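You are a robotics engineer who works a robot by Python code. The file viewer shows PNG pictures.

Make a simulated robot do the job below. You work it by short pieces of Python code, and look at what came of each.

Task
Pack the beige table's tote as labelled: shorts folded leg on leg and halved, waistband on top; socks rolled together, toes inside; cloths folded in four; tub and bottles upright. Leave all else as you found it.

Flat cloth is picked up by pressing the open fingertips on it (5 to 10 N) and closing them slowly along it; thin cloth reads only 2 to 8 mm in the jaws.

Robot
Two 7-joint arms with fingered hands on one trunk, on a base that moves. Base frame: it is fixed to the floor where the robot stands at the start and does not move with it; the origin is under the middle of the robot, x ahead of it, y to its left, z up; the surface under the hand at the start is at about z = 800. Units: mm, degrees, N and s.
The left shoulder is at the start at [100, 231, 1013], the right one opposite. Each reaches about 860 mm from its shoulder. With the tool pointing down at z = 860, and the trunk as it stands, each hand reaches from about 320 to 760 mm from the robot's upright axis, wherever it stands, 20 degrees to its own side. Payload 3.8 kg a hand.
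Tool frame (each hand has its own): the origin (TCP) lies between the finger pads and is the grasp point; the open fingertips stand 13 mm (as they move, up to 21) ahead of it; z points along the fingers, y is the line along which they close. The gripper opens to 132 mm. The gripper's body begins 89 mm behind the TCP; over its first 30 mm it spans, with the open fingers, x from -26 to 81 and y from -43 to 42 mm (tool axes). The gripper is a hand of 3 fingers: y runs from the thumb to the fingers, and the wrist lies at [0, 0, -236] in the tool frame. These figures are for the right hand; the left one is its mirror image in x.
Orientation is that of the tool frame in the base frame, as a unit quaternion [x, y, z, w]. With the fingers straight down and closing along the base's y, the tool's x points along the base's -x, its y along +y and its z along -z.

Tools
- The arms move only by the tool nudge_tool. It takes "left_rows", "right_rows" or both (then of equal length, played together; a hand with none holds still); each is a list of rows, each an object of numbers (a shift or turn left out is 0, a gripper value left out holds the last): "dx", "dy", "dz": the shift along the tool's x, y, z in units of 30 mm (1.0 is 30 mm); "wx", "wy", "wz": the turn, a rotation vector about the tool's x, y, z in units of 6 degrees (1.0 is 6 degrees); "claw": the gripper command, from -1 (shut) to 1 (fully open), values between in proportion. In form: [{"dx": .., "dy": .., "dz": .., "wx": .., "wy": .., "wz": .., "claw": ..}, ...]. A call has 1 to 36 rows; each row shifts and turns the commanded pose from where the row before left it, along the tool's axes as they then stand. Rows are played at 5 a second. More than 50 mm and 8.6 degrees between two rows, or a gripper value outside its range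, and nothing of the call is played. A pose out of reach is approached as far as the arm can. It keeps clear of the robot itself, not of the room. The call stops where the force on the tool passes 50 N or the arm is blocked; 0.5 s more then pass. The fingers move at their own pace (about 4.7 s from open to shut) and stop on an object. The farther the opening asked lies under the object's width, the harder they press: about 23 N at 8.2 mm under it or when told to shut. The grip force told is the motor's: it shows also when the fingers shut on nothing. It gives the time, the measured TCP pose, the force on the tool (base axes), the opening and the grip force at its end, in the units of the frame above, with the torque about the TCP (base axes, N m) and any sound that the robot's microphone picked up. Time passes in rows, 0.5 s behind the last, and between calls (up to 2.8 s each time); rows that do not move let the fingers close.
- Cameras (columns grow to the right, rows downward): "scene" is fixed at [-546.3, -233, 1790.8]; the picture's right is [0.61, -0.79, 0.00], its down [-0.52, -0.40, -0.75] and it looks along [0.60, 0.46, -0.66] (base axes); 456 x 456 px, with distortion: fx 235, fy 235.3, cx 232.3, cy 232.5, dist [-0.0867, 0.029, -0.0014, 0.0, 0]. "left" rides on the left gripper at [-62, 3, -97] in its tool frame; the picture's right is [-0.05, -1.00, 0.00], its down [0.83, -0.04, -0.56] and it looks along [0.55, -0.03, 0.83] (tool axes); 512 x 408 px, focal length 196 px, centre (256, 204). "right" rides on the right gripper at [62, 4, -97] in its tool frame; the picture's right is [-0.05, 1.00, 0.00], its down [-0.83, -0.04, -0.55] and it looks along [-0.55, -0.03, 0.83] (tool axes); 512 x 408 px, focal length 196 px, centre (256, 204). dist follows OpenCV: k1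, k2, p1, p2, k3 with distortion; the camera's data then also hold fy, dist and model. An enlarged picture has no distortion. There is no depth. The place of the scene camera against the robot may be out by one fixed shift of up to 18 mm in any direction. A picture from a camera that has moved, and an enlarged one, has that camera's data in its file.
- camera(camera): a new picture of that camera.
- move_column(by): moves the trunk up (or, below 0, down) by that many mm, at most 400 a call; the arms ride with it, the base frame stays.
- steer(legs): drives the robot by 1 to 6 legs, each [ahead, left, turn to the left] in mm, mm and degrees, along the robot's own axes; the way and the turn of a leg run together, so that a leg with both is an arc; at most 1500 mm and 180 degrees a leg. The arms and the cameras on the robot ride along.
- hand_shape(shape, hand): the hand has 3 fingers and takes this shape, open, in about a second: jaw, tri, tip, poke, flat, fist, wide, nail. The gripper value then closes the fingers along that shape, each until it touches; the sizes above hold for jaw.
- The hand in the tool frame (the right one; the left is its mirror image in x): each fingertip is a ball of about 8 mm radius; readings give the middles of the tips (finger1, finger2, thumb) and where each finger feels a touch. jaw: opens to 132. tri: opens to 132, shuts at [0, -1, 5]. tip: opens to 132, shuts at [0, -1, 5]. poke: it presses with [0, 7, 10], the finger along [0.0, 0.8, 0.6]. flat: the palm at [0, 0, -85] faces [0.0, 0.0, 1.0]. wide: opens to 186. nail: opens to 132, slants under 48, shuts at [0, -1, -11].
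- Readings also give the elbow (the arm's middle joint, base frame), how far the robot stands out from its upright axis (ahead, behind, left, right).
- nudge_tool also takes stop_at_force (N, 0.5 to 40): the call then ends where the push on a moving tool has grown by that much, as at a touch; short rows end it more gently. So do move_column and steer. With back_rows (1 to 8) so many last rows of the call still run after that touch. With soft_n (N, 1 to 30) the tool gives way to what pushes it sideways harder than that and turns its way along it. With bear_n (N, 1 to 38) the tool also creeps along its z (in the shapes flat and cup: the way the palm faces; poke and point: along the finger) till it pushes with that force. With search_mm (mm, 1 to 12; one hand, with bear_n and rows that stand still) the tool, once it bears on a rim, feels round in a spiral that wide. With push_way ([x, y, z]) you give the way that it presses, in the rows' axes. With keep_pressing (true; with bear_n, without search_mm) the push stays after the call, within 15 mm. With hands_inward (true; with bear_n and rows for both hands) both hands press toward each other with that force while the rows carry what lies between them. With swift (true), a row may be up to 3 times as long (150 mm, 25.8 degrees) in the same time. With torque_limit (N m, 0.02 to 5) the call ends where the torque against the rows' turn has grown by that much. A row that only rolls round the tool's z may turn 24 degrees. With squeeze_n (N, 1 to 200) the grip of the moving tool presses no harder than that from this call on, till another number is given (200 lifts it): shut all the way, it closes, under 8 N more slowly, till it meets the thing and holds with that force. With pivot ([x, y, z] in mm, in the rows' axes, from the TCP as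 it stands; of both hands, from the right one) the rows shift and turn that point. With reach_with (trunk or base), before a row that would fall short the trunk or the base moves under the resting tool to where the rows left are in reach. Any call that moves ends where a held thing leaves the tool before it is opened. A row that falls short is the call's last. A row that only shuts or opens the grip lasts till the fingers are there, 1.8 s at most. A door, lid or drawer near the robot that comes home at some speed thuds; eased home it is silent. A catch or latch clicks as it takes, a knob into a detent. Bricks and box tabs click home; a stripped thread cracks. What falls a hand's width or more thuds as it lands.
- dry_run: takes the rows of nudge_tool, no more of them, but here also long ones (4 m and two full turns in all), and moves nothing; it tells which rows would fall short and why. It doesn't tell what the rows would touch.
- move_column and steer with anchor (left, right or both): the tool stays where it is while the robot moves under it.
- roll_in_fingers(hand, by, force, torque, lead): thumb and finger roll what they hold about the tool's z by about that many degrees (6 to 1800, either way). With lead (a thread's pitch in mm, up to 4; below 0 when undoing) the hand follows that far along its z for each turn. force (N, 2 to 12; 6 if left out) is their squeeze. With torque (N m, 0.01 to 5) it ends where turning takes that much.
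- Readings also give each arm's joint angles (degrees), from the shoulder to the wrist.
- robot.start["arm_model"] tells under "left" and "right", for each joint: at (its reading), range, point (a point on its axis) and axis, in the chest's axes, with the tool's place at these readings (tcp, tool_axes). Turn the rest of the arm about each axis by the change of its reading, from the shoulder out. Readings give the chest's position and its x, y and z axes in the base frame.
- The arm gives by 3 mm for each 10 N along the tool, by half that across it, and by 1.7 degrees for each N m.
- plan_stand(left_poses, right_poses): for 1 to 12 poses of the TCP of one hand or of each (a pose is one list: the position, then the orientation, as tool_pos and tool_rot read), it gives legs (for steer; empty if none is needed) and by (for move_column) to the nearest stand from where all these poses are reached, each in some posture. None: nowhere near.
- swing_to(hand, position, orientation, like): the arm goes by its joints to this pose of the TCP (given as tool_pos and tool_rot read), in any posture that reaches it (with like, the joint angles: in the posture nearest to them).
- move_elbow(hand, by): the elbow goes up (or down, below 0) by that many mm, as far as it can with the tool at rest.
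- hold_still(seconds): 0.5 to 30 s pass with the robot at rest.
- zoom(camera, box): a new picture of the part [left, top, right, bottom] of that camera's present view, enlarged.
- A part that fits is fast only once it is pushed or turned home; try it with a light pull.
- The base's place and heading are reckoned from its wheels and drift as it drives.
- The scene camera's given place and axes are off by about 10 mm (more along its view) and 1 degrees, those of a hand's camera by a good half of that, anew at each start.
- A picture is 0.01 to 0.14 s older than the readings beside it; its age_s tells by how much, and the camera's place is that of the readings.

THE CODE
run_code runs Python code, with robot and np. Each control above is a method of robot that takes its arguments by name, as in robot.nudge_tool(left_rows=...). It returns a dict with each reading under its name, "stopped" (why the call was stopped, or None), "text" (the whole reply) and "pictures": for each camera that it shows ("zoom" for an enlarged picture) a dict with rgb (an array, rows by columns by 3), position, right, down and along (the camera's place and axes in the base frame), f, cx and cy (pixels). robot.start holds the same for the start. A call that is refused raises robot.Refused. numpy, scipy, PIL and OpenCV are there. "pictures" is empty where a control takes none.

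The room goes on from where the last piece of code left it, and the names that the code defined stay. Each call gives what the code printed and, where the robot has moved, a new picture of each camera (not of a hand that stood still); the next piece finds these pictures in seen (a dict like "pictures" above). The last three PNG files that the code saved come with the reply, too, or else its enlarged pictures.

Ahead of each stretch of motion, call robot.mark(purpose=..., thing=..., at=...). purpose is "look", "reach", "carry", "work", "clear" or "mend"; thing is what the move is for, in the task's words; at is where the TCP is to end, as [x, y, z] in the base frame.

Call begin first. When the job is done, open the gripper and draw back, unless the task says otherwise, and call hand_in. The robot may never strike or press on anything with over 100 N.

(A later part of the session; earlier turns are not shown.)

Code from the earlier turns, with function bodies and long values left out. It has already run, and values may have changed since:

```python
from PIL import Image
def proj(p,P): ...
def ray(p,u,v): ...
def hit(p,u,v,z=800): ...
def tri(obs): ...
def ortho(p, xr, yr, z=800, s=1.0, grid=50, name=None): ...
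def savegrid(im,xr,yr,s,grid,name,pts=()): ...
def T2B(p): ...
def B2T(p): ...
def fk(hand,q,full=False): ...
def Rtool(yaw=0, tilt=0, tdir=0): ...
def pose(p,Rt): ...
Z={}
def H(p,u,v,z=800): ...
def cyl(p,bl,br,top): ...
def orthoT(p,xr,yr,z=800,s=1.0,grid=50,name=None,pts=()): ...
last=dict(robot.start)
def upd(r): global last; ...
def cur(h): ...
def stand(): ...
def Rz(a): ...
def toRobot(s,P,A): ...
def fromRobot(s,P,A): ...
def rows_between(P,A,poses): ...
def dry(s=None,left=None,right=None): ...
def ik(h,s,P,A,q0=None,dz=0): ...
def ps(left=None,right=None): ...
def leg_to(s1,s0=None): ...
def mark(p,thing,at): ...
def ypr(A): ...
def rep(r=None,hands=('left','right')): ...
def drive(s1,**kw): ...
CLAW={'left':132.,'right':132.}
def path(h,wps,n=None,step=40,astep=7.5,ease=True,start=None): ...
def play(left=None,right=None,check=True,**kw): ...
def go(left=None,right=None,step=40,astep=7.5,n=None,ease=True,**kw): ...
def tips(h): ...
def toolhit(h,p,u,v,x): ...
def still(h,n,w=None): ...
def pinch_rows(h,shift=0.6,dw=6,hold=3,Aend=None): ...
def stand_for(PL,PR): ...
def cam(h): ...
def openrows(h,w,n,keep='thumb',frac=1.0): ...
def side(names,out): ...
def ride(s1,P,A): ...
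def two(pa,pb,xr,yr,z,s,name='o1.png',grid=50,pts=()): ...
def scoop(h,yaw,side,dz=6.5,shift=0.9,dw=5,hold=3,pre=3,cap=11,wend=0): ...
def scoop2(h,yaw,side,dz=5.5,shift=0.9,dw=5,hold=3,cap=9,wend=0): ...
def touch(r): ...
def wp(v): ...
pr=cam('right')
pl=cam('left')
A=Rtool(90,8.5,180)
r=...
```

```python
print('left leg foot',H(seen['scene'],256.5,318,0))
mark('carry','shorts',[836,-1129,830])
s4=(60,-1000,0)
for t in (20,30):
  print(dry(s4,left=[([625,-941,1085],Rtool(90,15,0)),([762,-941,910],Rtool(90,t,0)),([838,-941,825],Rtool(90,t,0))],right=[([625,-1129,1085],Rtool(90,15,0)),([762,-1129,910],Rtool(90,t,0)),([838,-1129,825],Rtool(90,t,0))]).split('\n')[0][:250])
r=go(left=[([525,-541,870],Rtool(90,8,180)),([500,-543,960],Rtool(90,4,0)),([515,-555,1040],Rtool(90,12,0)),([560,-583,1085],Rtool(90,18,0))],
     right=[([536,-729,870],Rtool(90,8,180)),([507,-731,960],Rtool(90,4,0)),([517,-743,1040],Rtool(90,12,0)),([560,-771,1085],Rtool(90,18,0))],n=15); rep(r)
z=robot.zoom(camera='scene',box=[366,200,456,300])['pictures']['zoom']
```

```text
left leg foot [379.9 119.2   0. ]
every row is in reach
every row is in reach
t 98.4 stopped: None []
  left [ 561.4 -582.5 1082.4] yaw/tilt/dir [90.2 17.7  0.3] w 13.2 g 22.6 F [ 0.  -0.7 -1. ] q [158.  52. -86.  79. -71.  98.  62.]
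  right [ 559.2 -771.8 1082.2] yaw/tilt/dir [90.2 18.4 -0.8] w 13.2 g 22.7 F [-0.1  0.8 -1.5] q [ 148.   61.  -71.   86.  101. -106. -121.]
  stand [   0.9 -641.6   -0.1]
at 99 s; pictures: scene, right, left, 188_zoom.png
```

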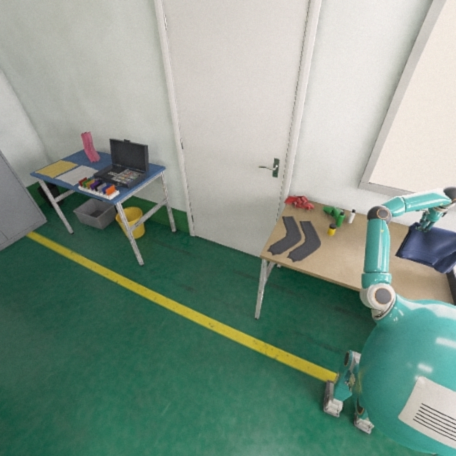

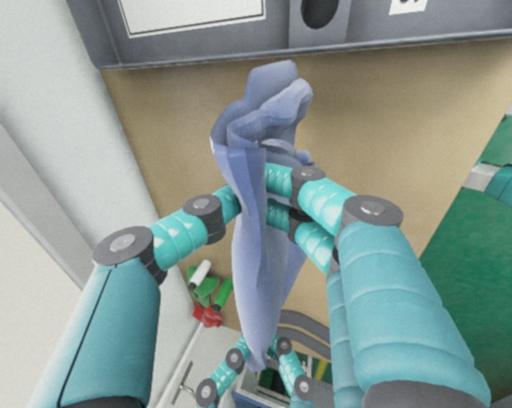

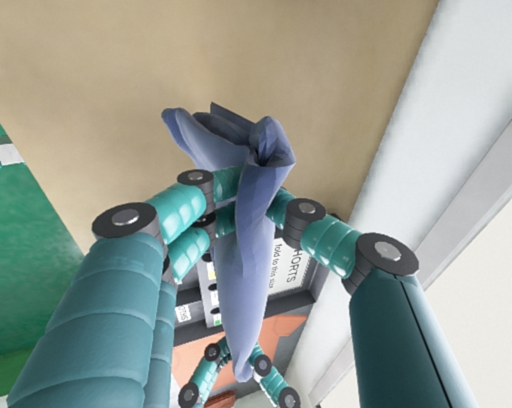

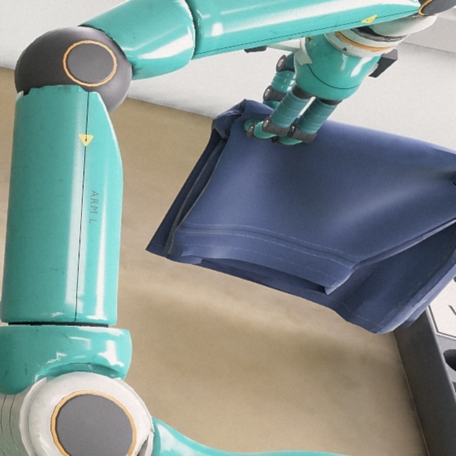

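```python
r=go(left=[([563,-583,1112],Rtool(90,22,0))],right=[([563,-771,1112],Rtool(90,22,0))],n=2)
r=drive((58,-998,0)); rep(r)
pr=cam('right'); pl=cam('left')
two(pl,pr,(450,1000),(-1300,-830),807,1.3)
two(pl,pr,(450,1000),(-1300,-830),867,1.3,name='o2.png')
```

```text
t 105.0 stopped: None []
  left [ 619.5 -934.4 1111.6] yaw/tilt/dir [90.1 21.9  0.5] w 13.2 g 22.8 F [ 0.2  0.  -1.2] q [161.  51. -85.  78. -74.  98.  61.]
  right [  619.1 -1121.7  1111.9] yaw/tilt/dir [89.9 21.4  1.1] w 12.0 g 22.7 F [ 0.1  0.1 -1.3] q [ 151.   60.  -70.   83.   99. -107. -122.]
  stand [  57.2 -992.5   -0.3]
at 106 s; pictures: scene, right, left, o1.png, o2.png
```

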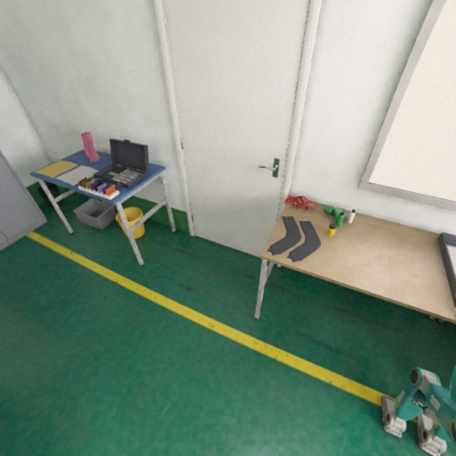

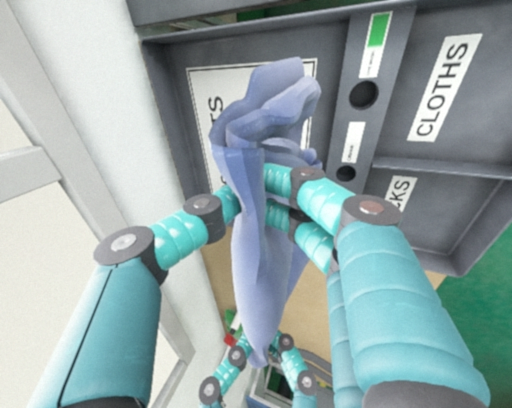

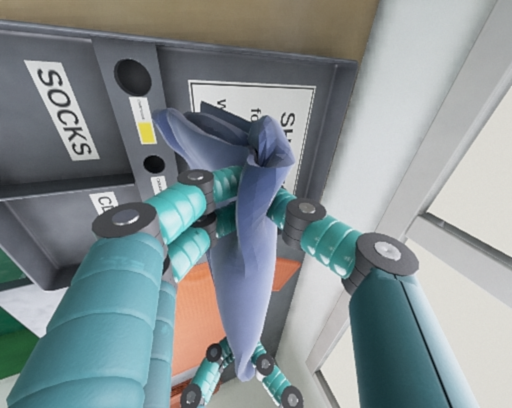

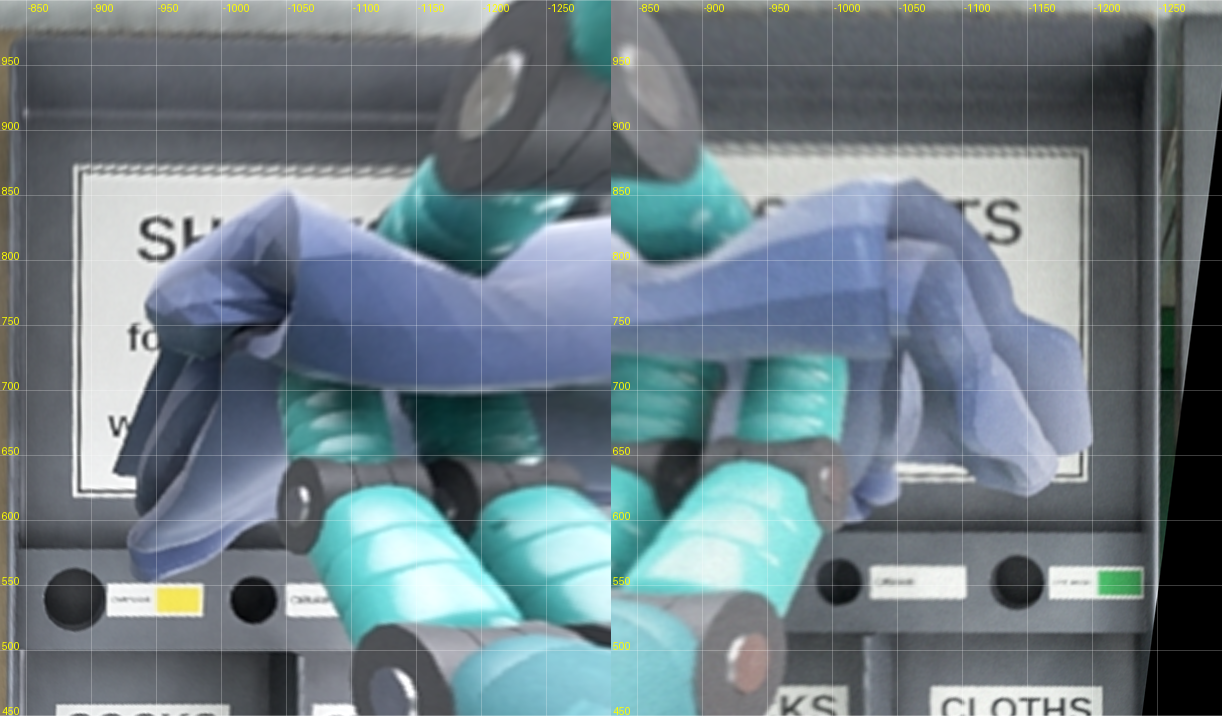

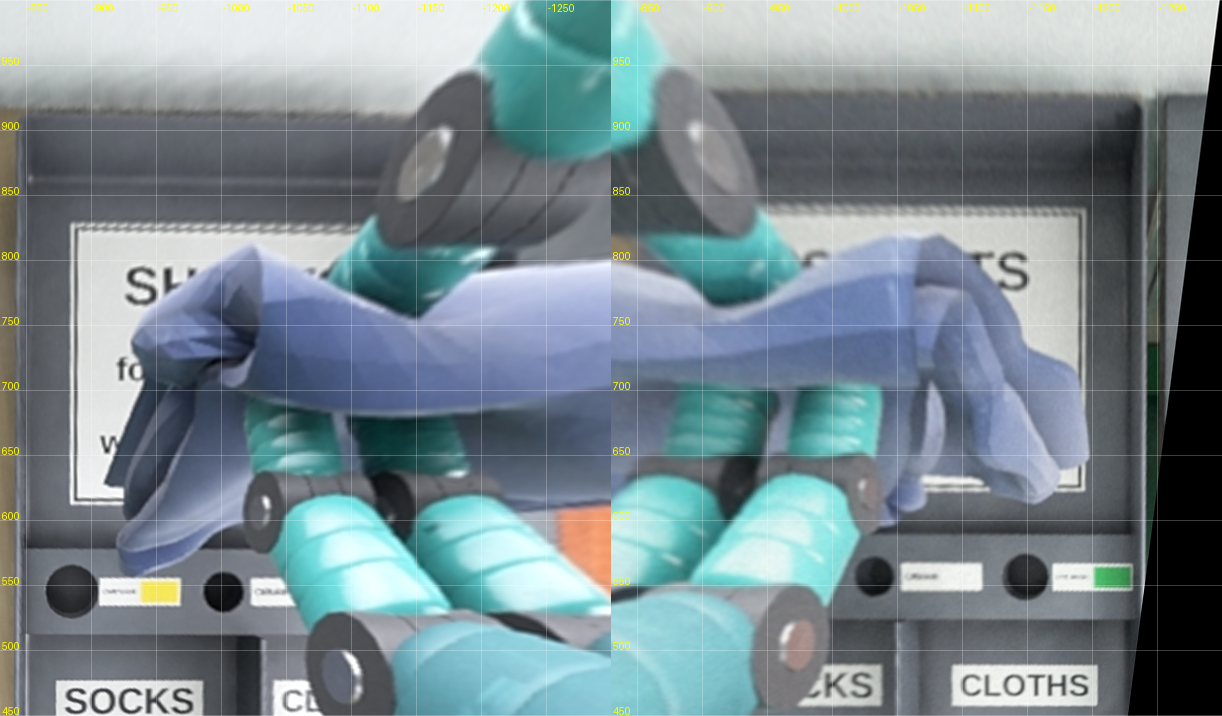

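```python
mark('carry','shorts',[832,-1119,828])
def wp(v,du): return [([650+du,v,1050],Rtool(90,24,0)),([678+du,v,1000],Rtool(90,24,0)),([722+du,v,952],Rtool(90,25,0)),([765+du,v,908],Rtool(90,25,0))]
r=go(left=wp(-931,-3),right=wp(-1119,3),n=14); rep(r)
pr=cam('right'); pl=cam('left')
two(pl,pr,(500,1000),(-1300,-830),810,1.3)
```

```text
t 109.4 stopped: None []
  left [ 761.5 -931.1  908.1] yaw/tilt/dir [90.  25.1 -0.6] w 13.2 g 22.9 F [ 0.2  0.1 -0.2] q [140.  45. -93.  70. -88.  74.  56.]
  right [  767.8 -1119.1   908.1] yaw/tilt/dir [90.2 25.   0.3] w 12.0 g 23.0 F [-0.1  0.4 -0.5] q [ 130.   52.  -78.   73.   82.  -81. -130.]
  stand [  57.2 -992.7   -0.3]
at 109 s; pictures: scene, right, left, o1.png
```

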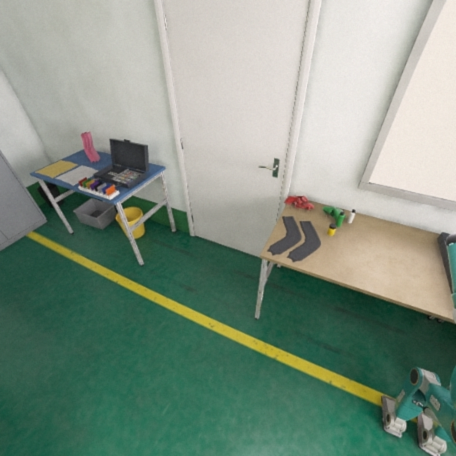

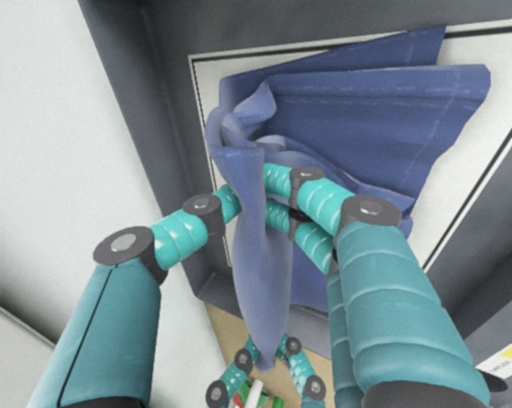

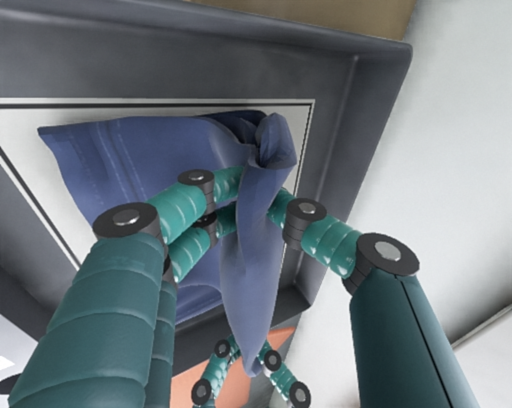

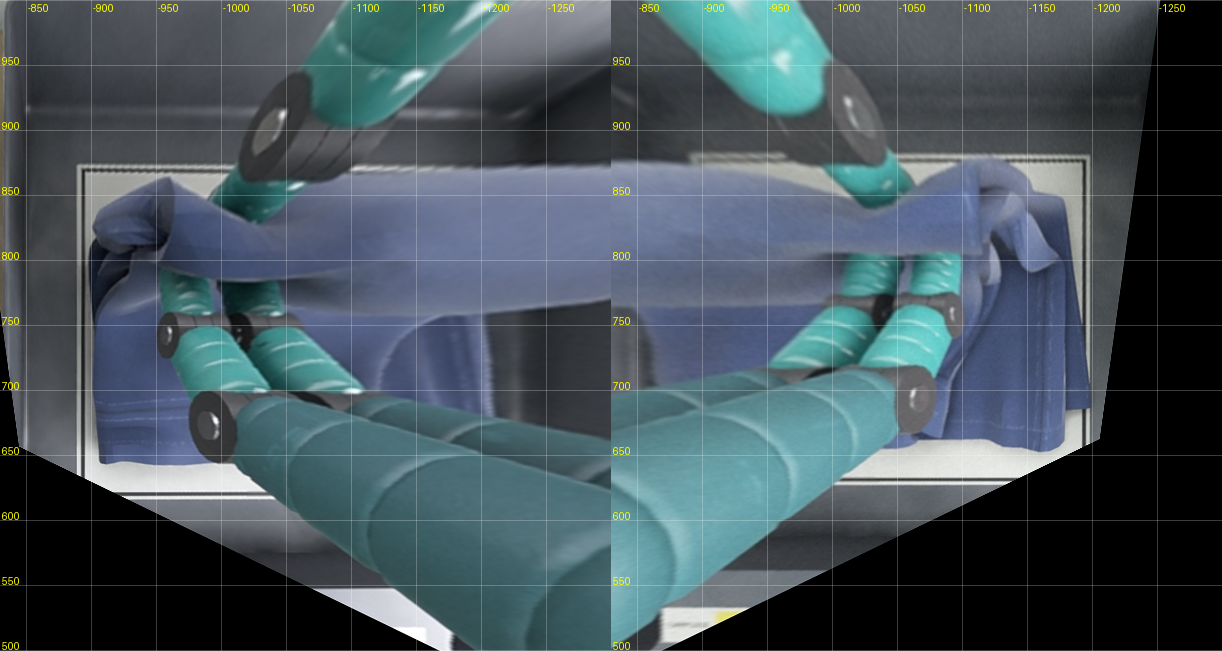

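```python
def wp(v,du): return [([812+du,v,868],Rtool(90,28,0)),([842+du,v,842],Rtool(90,30,0)),([846+du,v,832],Rtool(90,30,0))]
r=go(left=wp(-931,-3),right=wp(-1119,4),n=9); rep(r)
pr=cam('right'); pl=cam('left')
two(pl,pr,(500,1000),(-1300,-830),812,1.3)
```

```text
t 111.6 stopped: None []
  left [ 842.1 -930.6  836.5] yaw/tilt/dir [89.8 29.9  0.7] w 13.2 g 22.6 F [-1.3 -0.5  6.4] q [131.  34. -94.  47. -93.  64.  46.]
  right [  849.1 -1119.1   834.7] yaw/tilt/dir [89.9 30.3 -0.1] w 12.0 g 23.1 F [-0.6  0.   2.6] q [ 123.   41.  -78.   52.   76.  -68. -139.]
  stand [  57.1 -992.7   -0.3]
at 112 s; pictures: scene, right, left, o1.png
```

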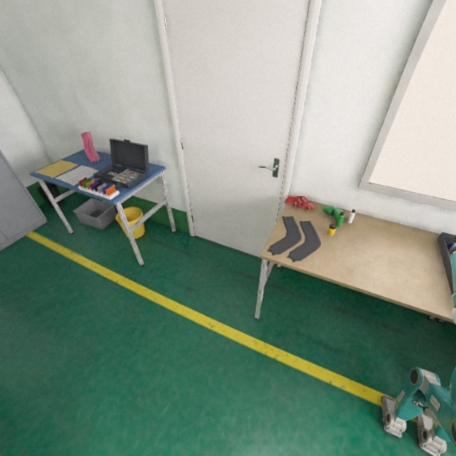

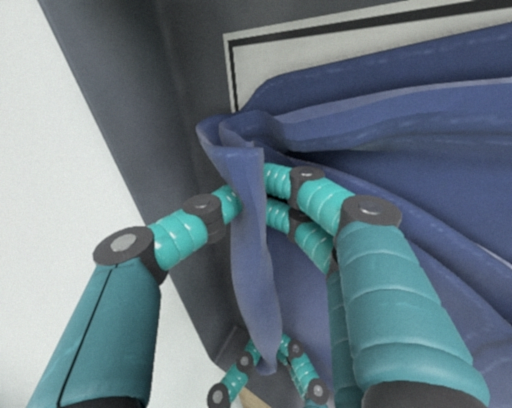

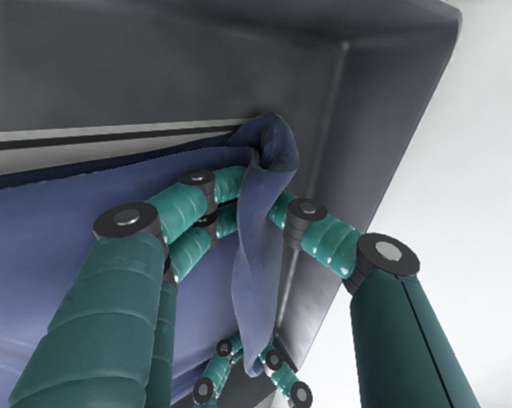

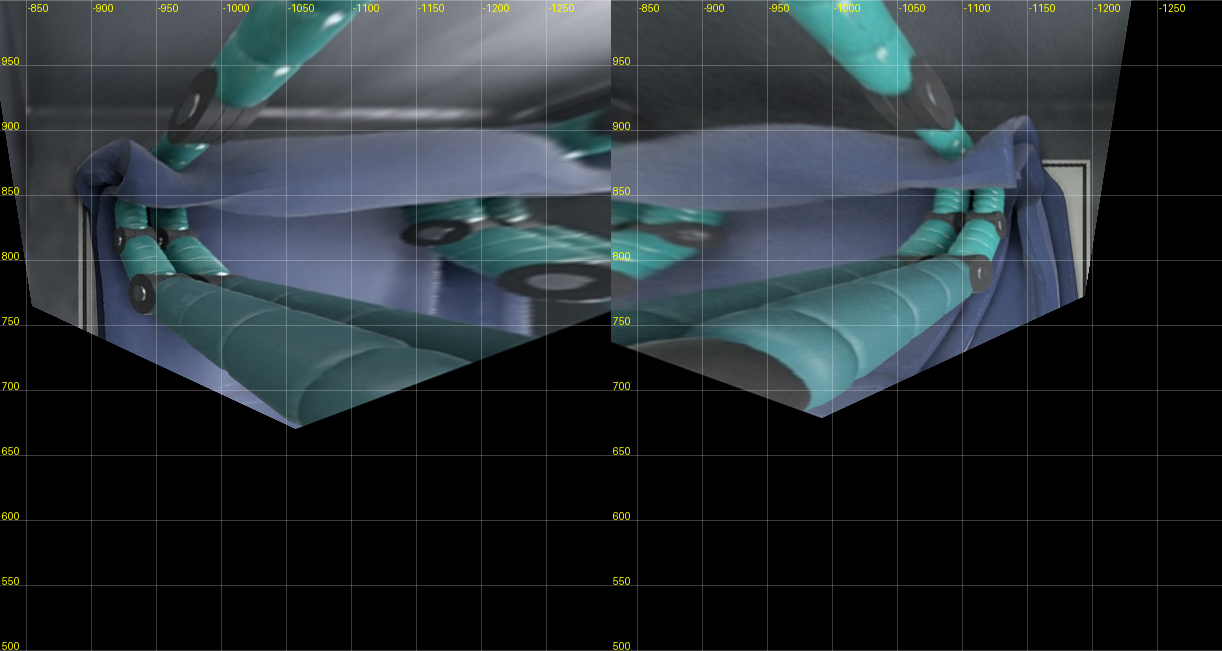

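```python
mark('clear','shorts',[720,-1119,1000])
oL=openrows('left',42,6,keep='fingers',frac=0.9); oR=openrows('right',42,6,keep='fingers',frac=0.9)
CLAW['left']=CLAW['right']=42.
def wp(v,p): return [(p+[-6,0,35],Rtool(90,30,0),44),([800,v,940],Rtool(90,24,0),50),([700,v,1010],Rtool(90,10,0),56)]
pL=path('left',wp(-931,oL[-1][0]),n=10,start=oL[-1][:2]); pR=path('right',wp(-1119,oR[-1][0]),n=10,start=oR[-1][:2])
r=play(left=oL+pL,right=oR+pR); rep(r)
pr=cam('right'); pl=cam('left')
two(pl,pr,(500,1000),(-1300,-830),815,1.3)
```

```text
t 115.8 stopped: None []
  left [ 700.7 -930.6 1005.8] yaw/tilt/dir [90.   9.9 -1.5] w 54.8 g 0.0 F [ 0.3  0.  -0.1] q [146.  41. -85.  55. -75.  98.  46.]
  right [  702.5 -1118.6  1008.2] yaw/tilt/dir [89.7  9.7 -1. ] w 54.8 g 0.1 F [ 0.1  0.1 -0.1] q [ 140.   48.  -72.   60.   95. -104. -136.]
  stand [  57.2 -992.7   -0.3]
at 116 s; pictures: scene, right, left, o1.png
```

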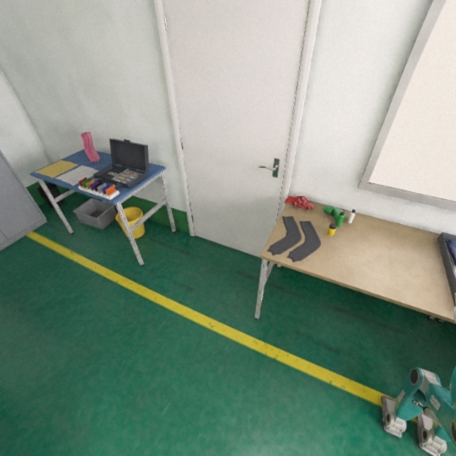

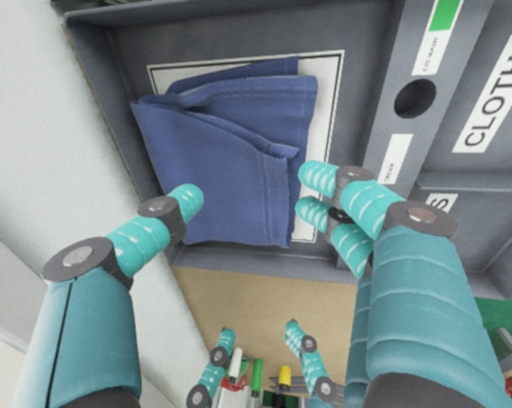

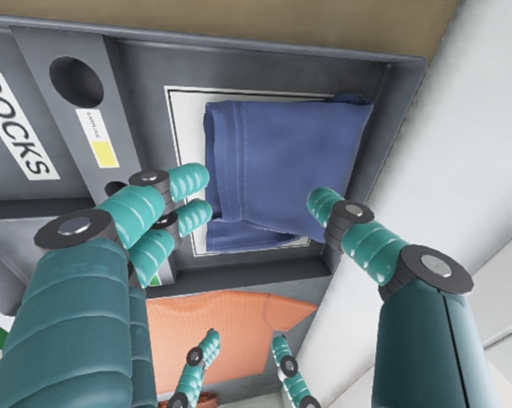

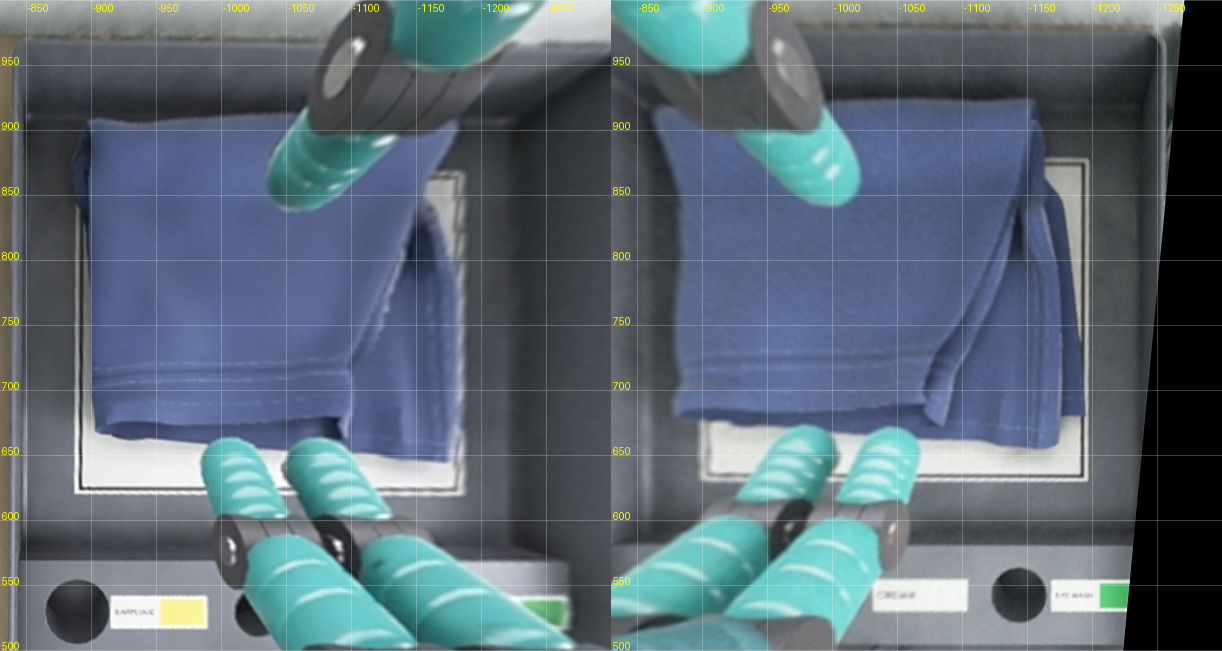

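```python
P9={'left':pl,'right':pr}
a=robot.zoom(camera='left',box=[20,40,180,200])['pictures']['zoom']
b=robot.zoom(camera='right',box=[340,0,512,200])['pictures']['zoom']
two(a,b,(480,620),(-1260,-830),835,1.45,grid=25)
c=robot.zoom(camera='right',box=[120,40,340,260])['pictures']['zoom']; Image.fromarray(c['rgb']).resize((1024,816),Image.LANCZOS).save('a.png')
d=robot.zoom(camera='scene',box=[262,186,362,266])['pictures']['zoom']; Image.fromarray(d['rgb']).resize((912,912),Image.LANCZOS).save('b.png'); Z['left_table']=d
```

```text
at 116 s; pictures: o1.png, a.png, b.png
```

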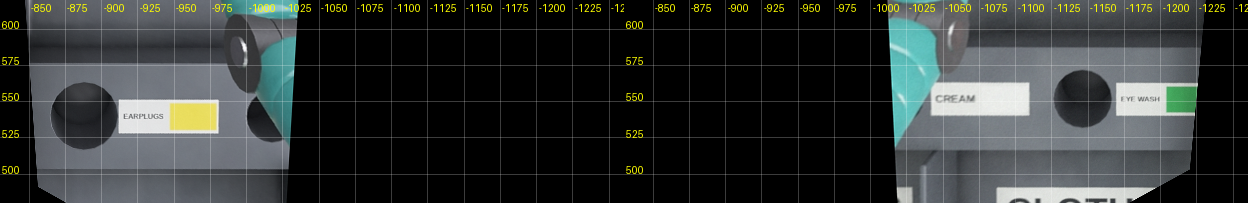

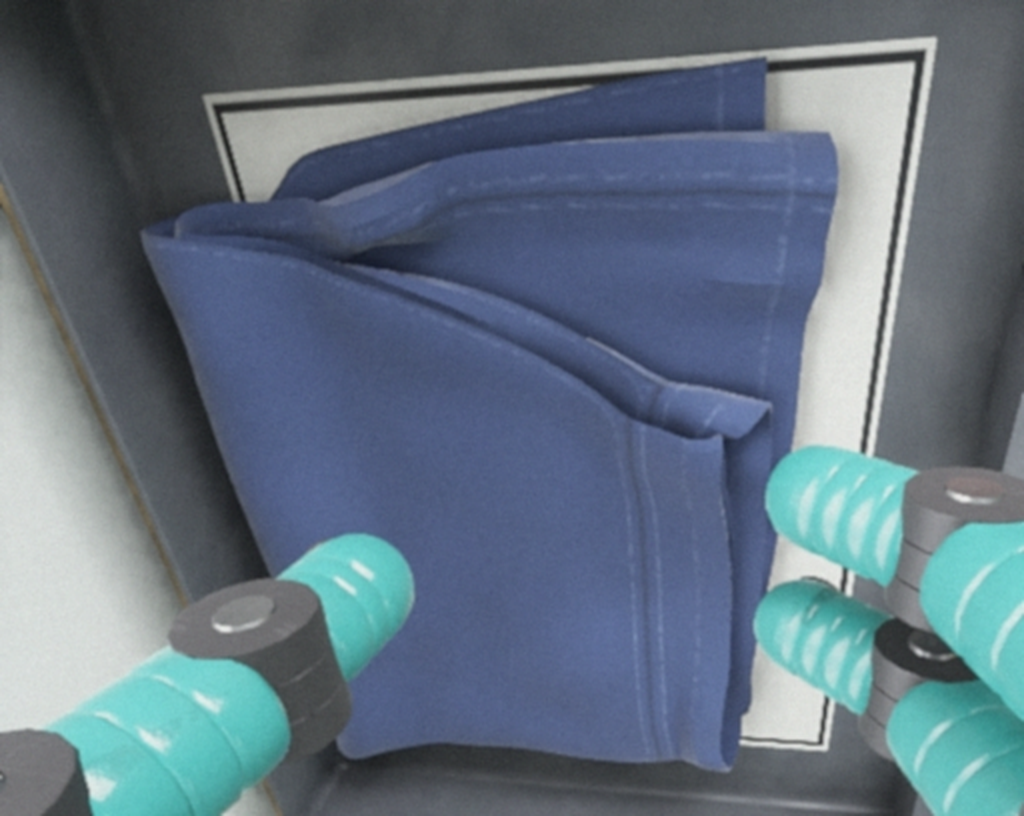

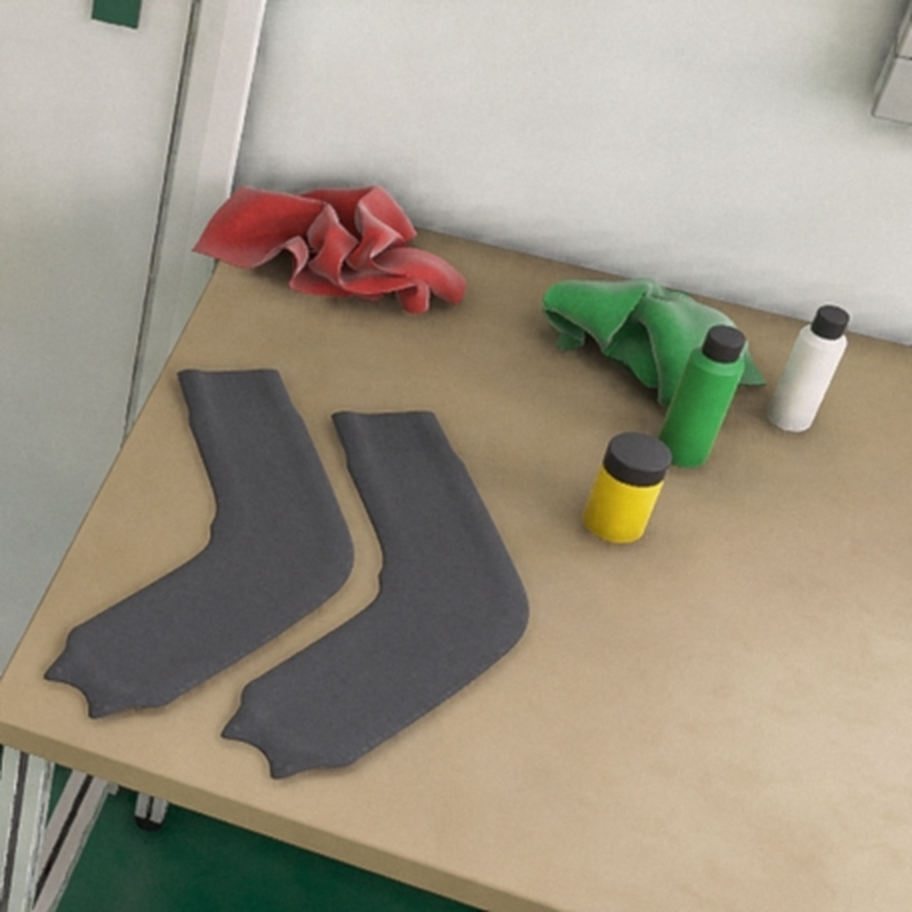

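```python
mark('reach','socks',[350,-45,817])
s5=(115,-285,42)
r=upd(robot.steer(legs=[leg_to((70,-560,5)),leg_to(s5,(70,-560,5))])); rep(r)
pr=cam('right'); pl=cam('left')
two(pl,pr,(270,1000),(-350,200),808,1.1)
```

```text
t 122.7 stopped: None []
  left [ 534.   194.7 1005.6] yaw/tilt/dir [133.4   9.9  41.7] w 54.8 g 0.0 F [-0.1  0.1  0.1] q [146.  41. -85.  55. -75.  98.  46.]
  right [ 664.2   59.4 1008.2] yaw/tilt/dir [133.1   9.7  42.4] w 54.8 g 0.0 F [-0.1  0.   0.1] q [ 140.   48.  -73.   60.   95. -104. -136.]
  stand [ 105.2 -288.9   43.5]
at 123 s; pictures: scene, right, left, o1.png
```

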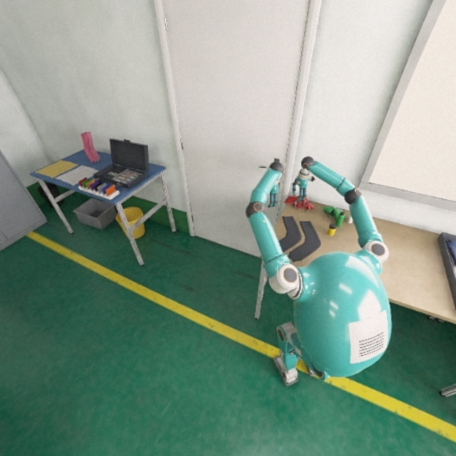

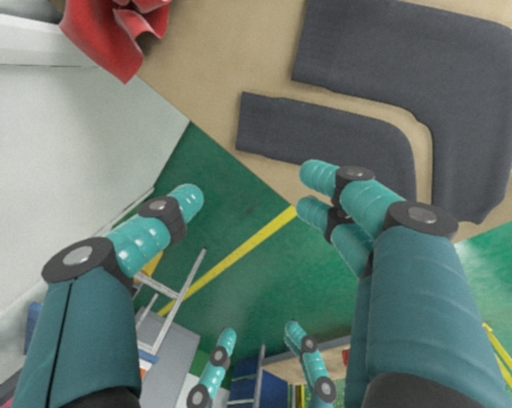

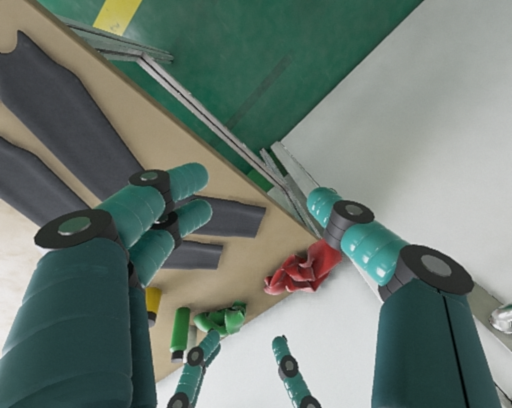

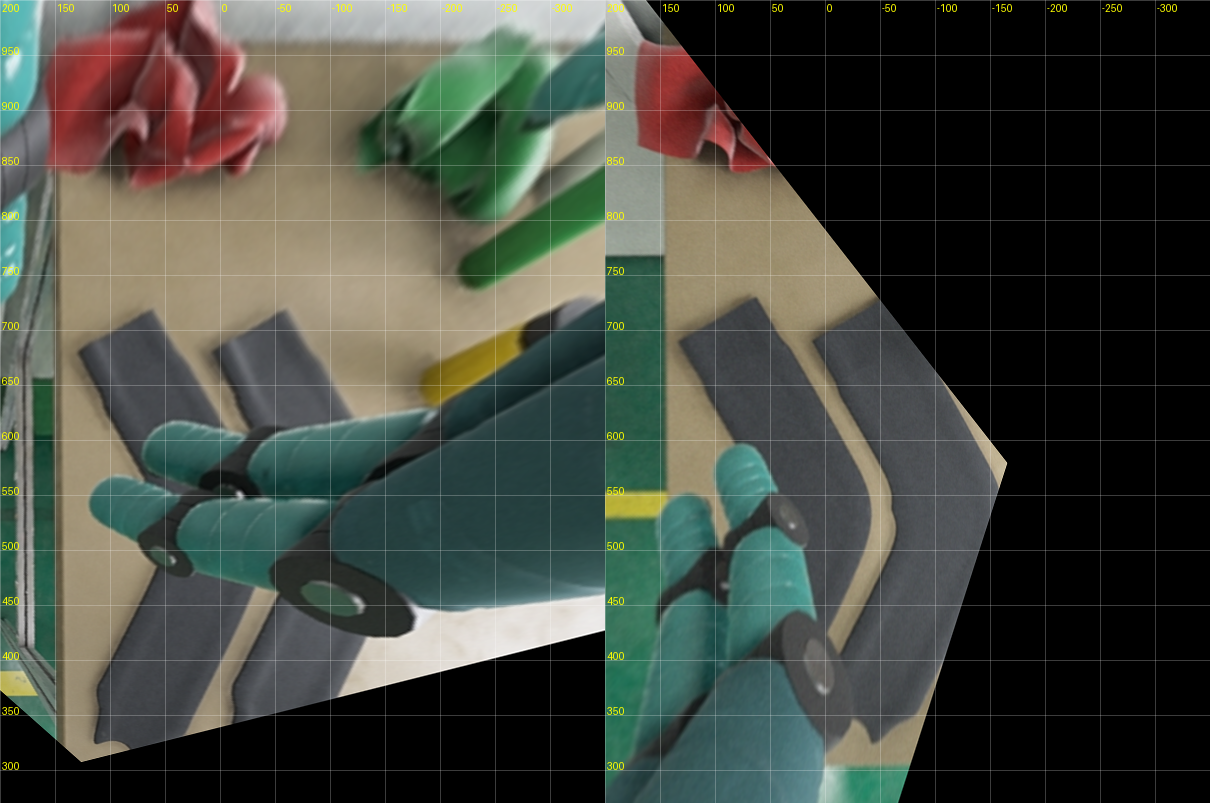

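```python
mark('reach','socks',[345,-42,817])
r=go(left=[([400,20,930],Rtool(85),48),([348,-42,875],Rtool(64),44)],right=[([690,0,930],Rtool(123),48),([698,-28,875],Rtool(120),44)]); rep(r)
pr=cam('right'); pl=cam('left')
orthoT(pl,(280,480),(-150,150),z=807,s=2.1,grid=25,name='t1.png',pts=tips('left'))
orthoT(pr,(600,800),(-150,150),z=807,s=2.1,grid=25,name='t2.png',pts=tips('right'))
side(['t1.png','t2.png'],'o1.png')
```

```text
t 125.4 stopped: None []
  left [347.7 -42.8 875.1] yaw/tilt/dir [64.1  0.   0. ] w 44.8 g 0.2 F [-0.2  0.2  0. ] q [138.  50. -76. 125. -69.  87.  36.]
  right [698.4 -27.6 874.9] yaw/tilt/dir [120.1   0.1  53.9] w 43.2 g 0.1 F [0.1 0.  0.1] q [ 124.   63.  -73.   78.   99.  -98. -123.]
  stand [ 105.2 -288.6   43.5]
at 125 s; pictures: scene, right, left, o1.png
```

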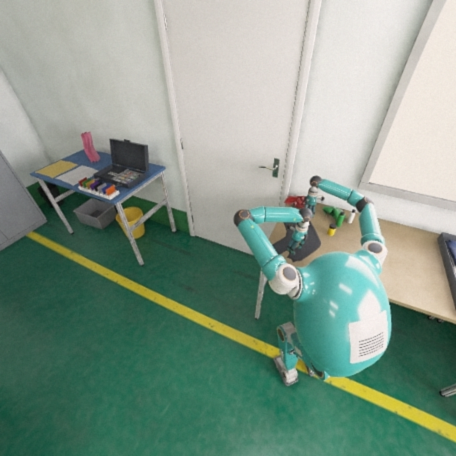

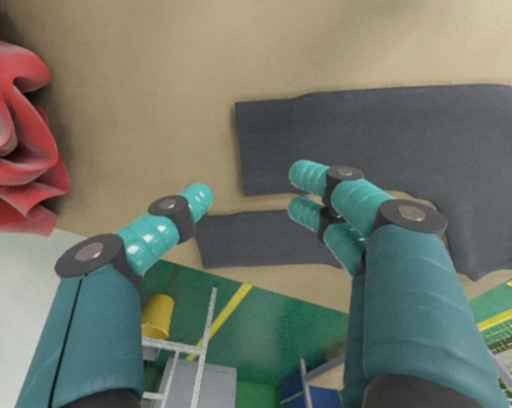

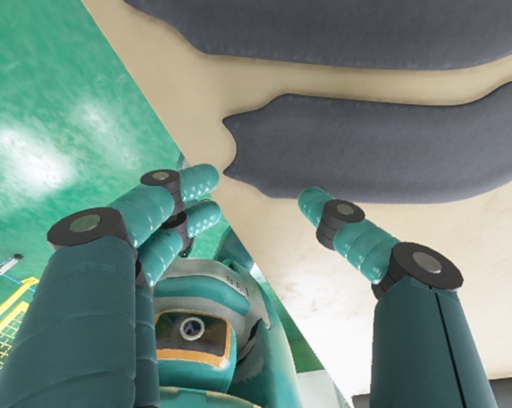

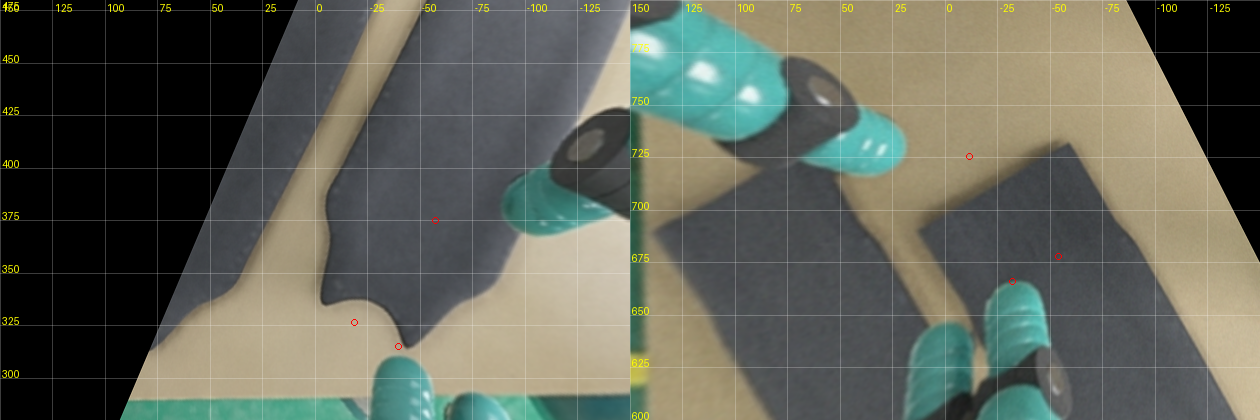

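```python
AL=Rtool(63,3,63-90);AR=Rtool(120,4,210)
r=go(left=[([343,-34,850],AL),([343,-34,822],AL)],right=[([697,-31.5,850],AR),([697,-31.5,822],AR)],n=5)
r=play(left=still('left',5),right=still('right',5),bear_n=5,check=False); rep(r); touch(r)
r=play(left=scoop2('left',63,'fingers',dz=3.5,cap=12),right=scoop2('right',120,'thumb',dz=4.5,cap=10),bear_n=5,check=False); rep(r); touch(r)
```

```text
t 128.1 stopped: None []
  left [343.9 -34.1 817.1] yaw/tilt/dir [ 62.9   3.  -27.4] w 44.8 g 0.1 F [-0.2  1.5  6.3] q [130.  52. -79. 130. -80.  81.  36.]
  right [696.3 -31.9 817.3] yaw/tilt/dir [ 119.9    3.4 -151.9] w 44.2 g 0.1 F [ 1.2 -0.9  4.4] q [ 118.   62.  -74.   77.   98.  -95. -124.]
  stand [ 105.2 -288.7   43.5]
['left_mean force: [-0.06, 0.43, 1.43]', 'left_touch: [[-12.6, 29.5, 14.0], [10.3, 29.6, 13.4], -]', 'right_mean force: [0.6, -0.34, 2.21]', 'right_touch: [-, -, [3.1, -35.5, 13.4]]']
t 131.0 stopped: None []
  left [361.2 -42.1 813.5] yaw/tilt/dir [ 63.2  12.  -26.9] w 1.8 g 23.0 F [-1.7  0.8  6. ] q [127.  54. -77. 134. -87.  75.  38.]
  right [678.2 -42.5 813. ] yaw/tilt/dir [ 120.2   10.7 -148.2] w 2.2 g 22.6 F [ 0.6 -0.2  6.2] q [ 117.   60.  -73.   74.  102.  -99. -125.]
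  stand [ 105.2 -288.7   43.5]
['left_mean force: [-1.35, 0.28, 5.2]', 'left_touch: [[-12.9, 3.8, 11.9], -, -]', 'right_mean force: [0.41, 0.07, 5.22]']
at 131 s; pictures: scene, right, left
```

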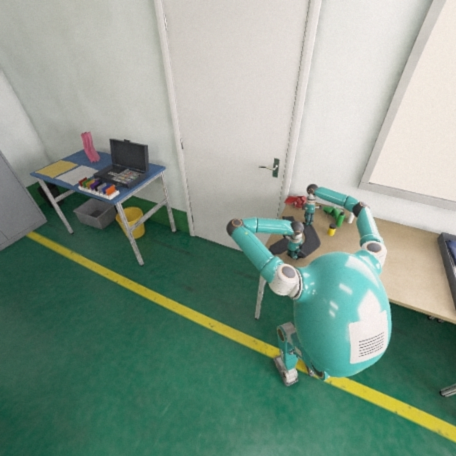

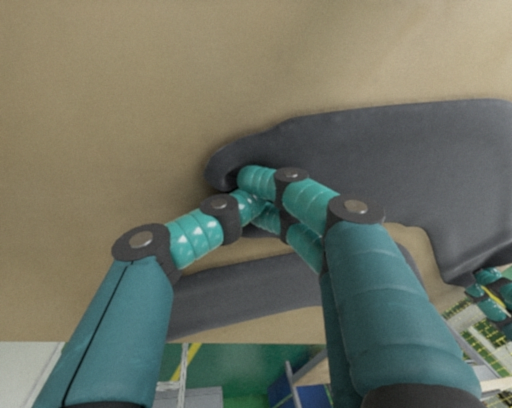

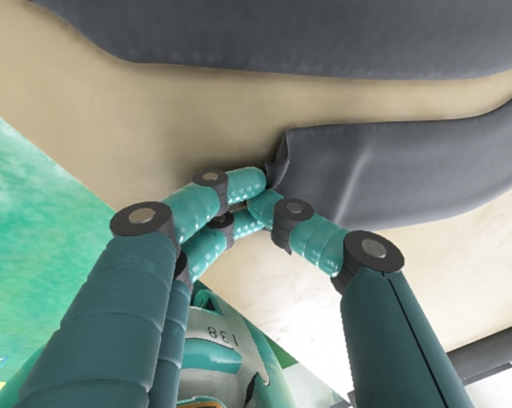

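```python
def zz(cam_,box,name,flip=False,size=None):
    z=robot.zoom(camera=cam_,box=box)['pictures']['zoom']; im=z['rgb'][::-1,::-1] if flip else z['rgb']
    im=(255*(im/255.)**0.7).astype(np.uint8)
    I=Image.fromarray(im); I=I.resize(size or (int(I.width*1.25),int(I.height*1.25)),Image.LANCZOS); I.save(name); return z
zz('left',[200,120,340,260],'t1.png');zz('right',[180,120,320,260],'t2.png');side(['t1.png','t2.png'],'a.png')
print(last['left_fingertips'],last['right_fingertips'])
```

```text
[[-11.5, 4.6, 2.1], [12.3, 2.0, 2.5], [-0.7, -1.8, 0.3]] [[12.5, 1.4, 2.1], [-11.6, 5.9, 3.3], [-0.2, -0.6, -0.6]]
at 131 s; pictures: a.png
```

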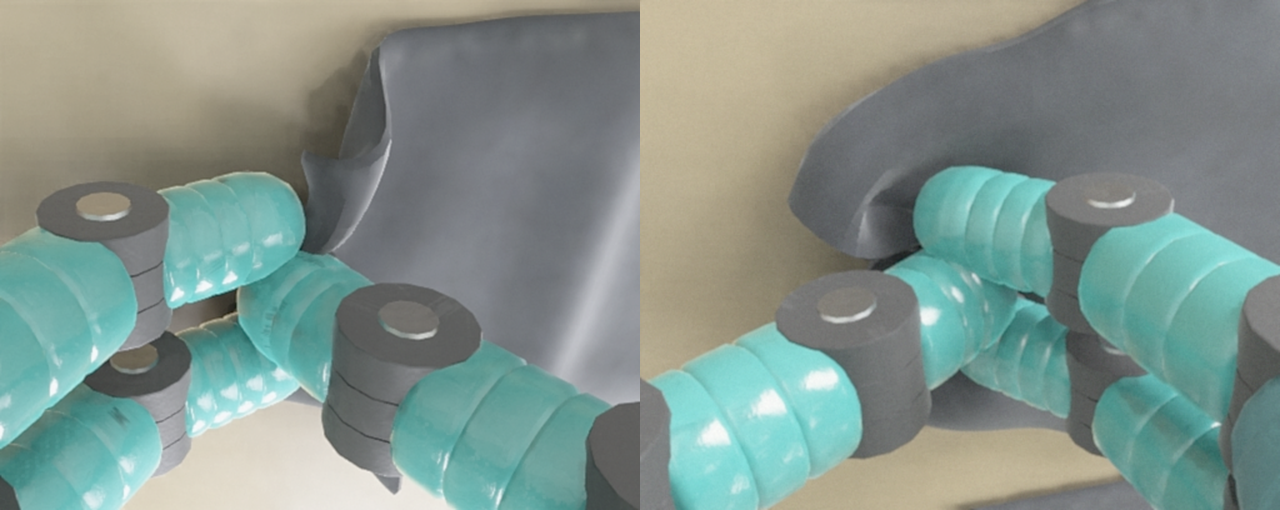

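```python
mark('carry','socks',[365,75,825])
PL,AL=cur('left');PR,AR=cur('right')
r=go(left=[(PL+[0,0,32],Rtool(63,5,-27))],right=[(PR+[0,0,32],Rtool(120,5,210))],n=4); rep(r)
zz('left',[160,80,400,280],'t1.png');zz('right',[140,80,380,280],'t2.png');side(['t1.png','t2.png'],'a.png')
```

```text
t 132.7 stopped: None []
  left [362.5 -42.3 844.1] yaw/tilt/dir [ 62.8   4.7 -27.6] w 0.6 g 22.8 F [-0.1  0.2 -0.1] q [132.  51. -76. 127. -77.  82.  35.]
  right [678.7 -42.8 841.9] yaw/tilt/dir [ 119.9    5.1 -149.9] w 0.0 g 23.2 F [ 0.2 -0.1 -0.1] q [ 119.   64.  -71.   81.  100.  -99. -121.]
  stand [ 105.2 -288.7   43.5]
at 133 s; pictures: scene, right, left, a.png
```

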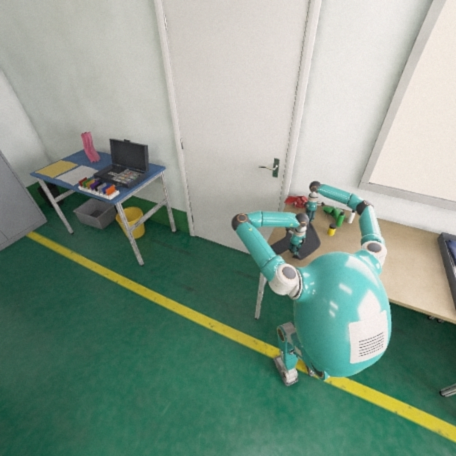

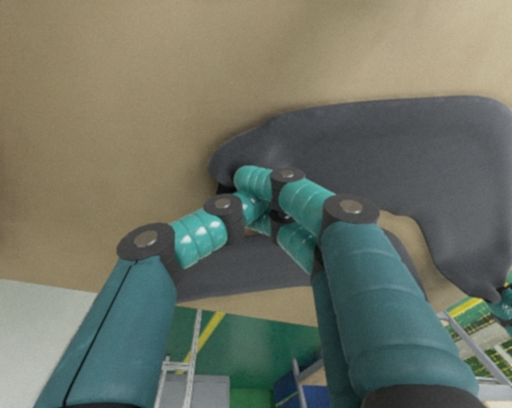

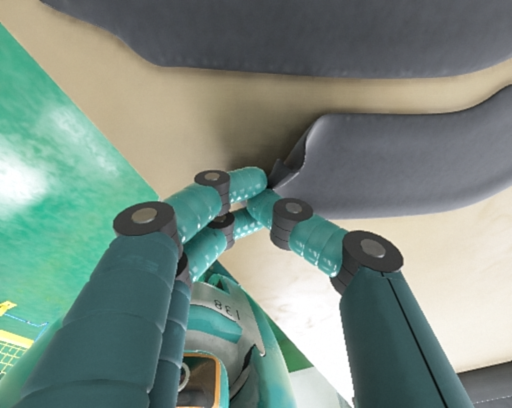

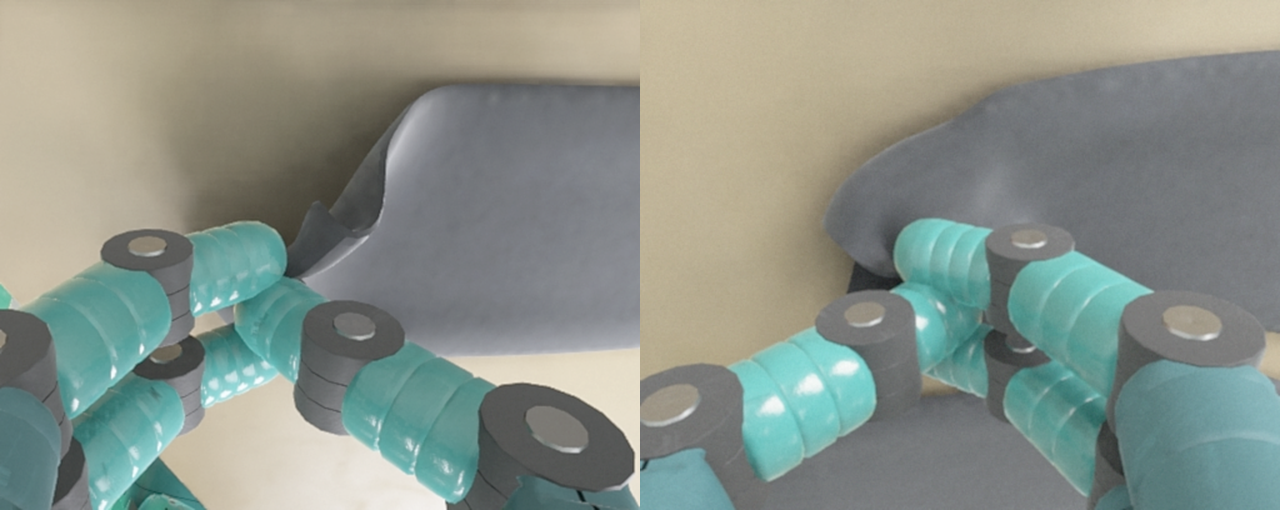

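```python
r=go(left=[([354,-30,880],Rtool(63)),([350,30,888],Rtool(63)),([347,70,868],Rtool(63))],right=[([688,-28,880],Rtool(120)),([692,30,888],Rtool(120,4,30)),([694,70,868],Rtool(120,6,30))],step=18); rep(r)
zz('left',[100,0,512,300],'t1.png');zz('right',[100,30,512,330],'t2.png');side(['t1.png','t2.png'],'a.png')
z=zz('scene',[262,196,342,276],'b.png')
```

```text
t 135.3 stopped: stopped in row 10 (right hand): the held thing left the tool; the commanded pose is now the measured one []
  left [346.4  68.7 868. ] yaw/tilt/dir [ 63.3   0.2 -64.5] w 0.6 g 22.8 F [0.1 0.3 0. ] q [130.  65. -74. 121. -72.  91.  16.]
  right [694.1  68.9 868.8] yaw/tilt/dir [119.9   6.   32.6] w 0.0 g 8.5 F [-0.1 -0.1  0.1] q [ 126.   47.  -73.   60.   90.  -95. -125.]
  stand [ 105.2 -288.7   43.5]
at 135 s; pictures: scene, right, left, a.png, b.png
```

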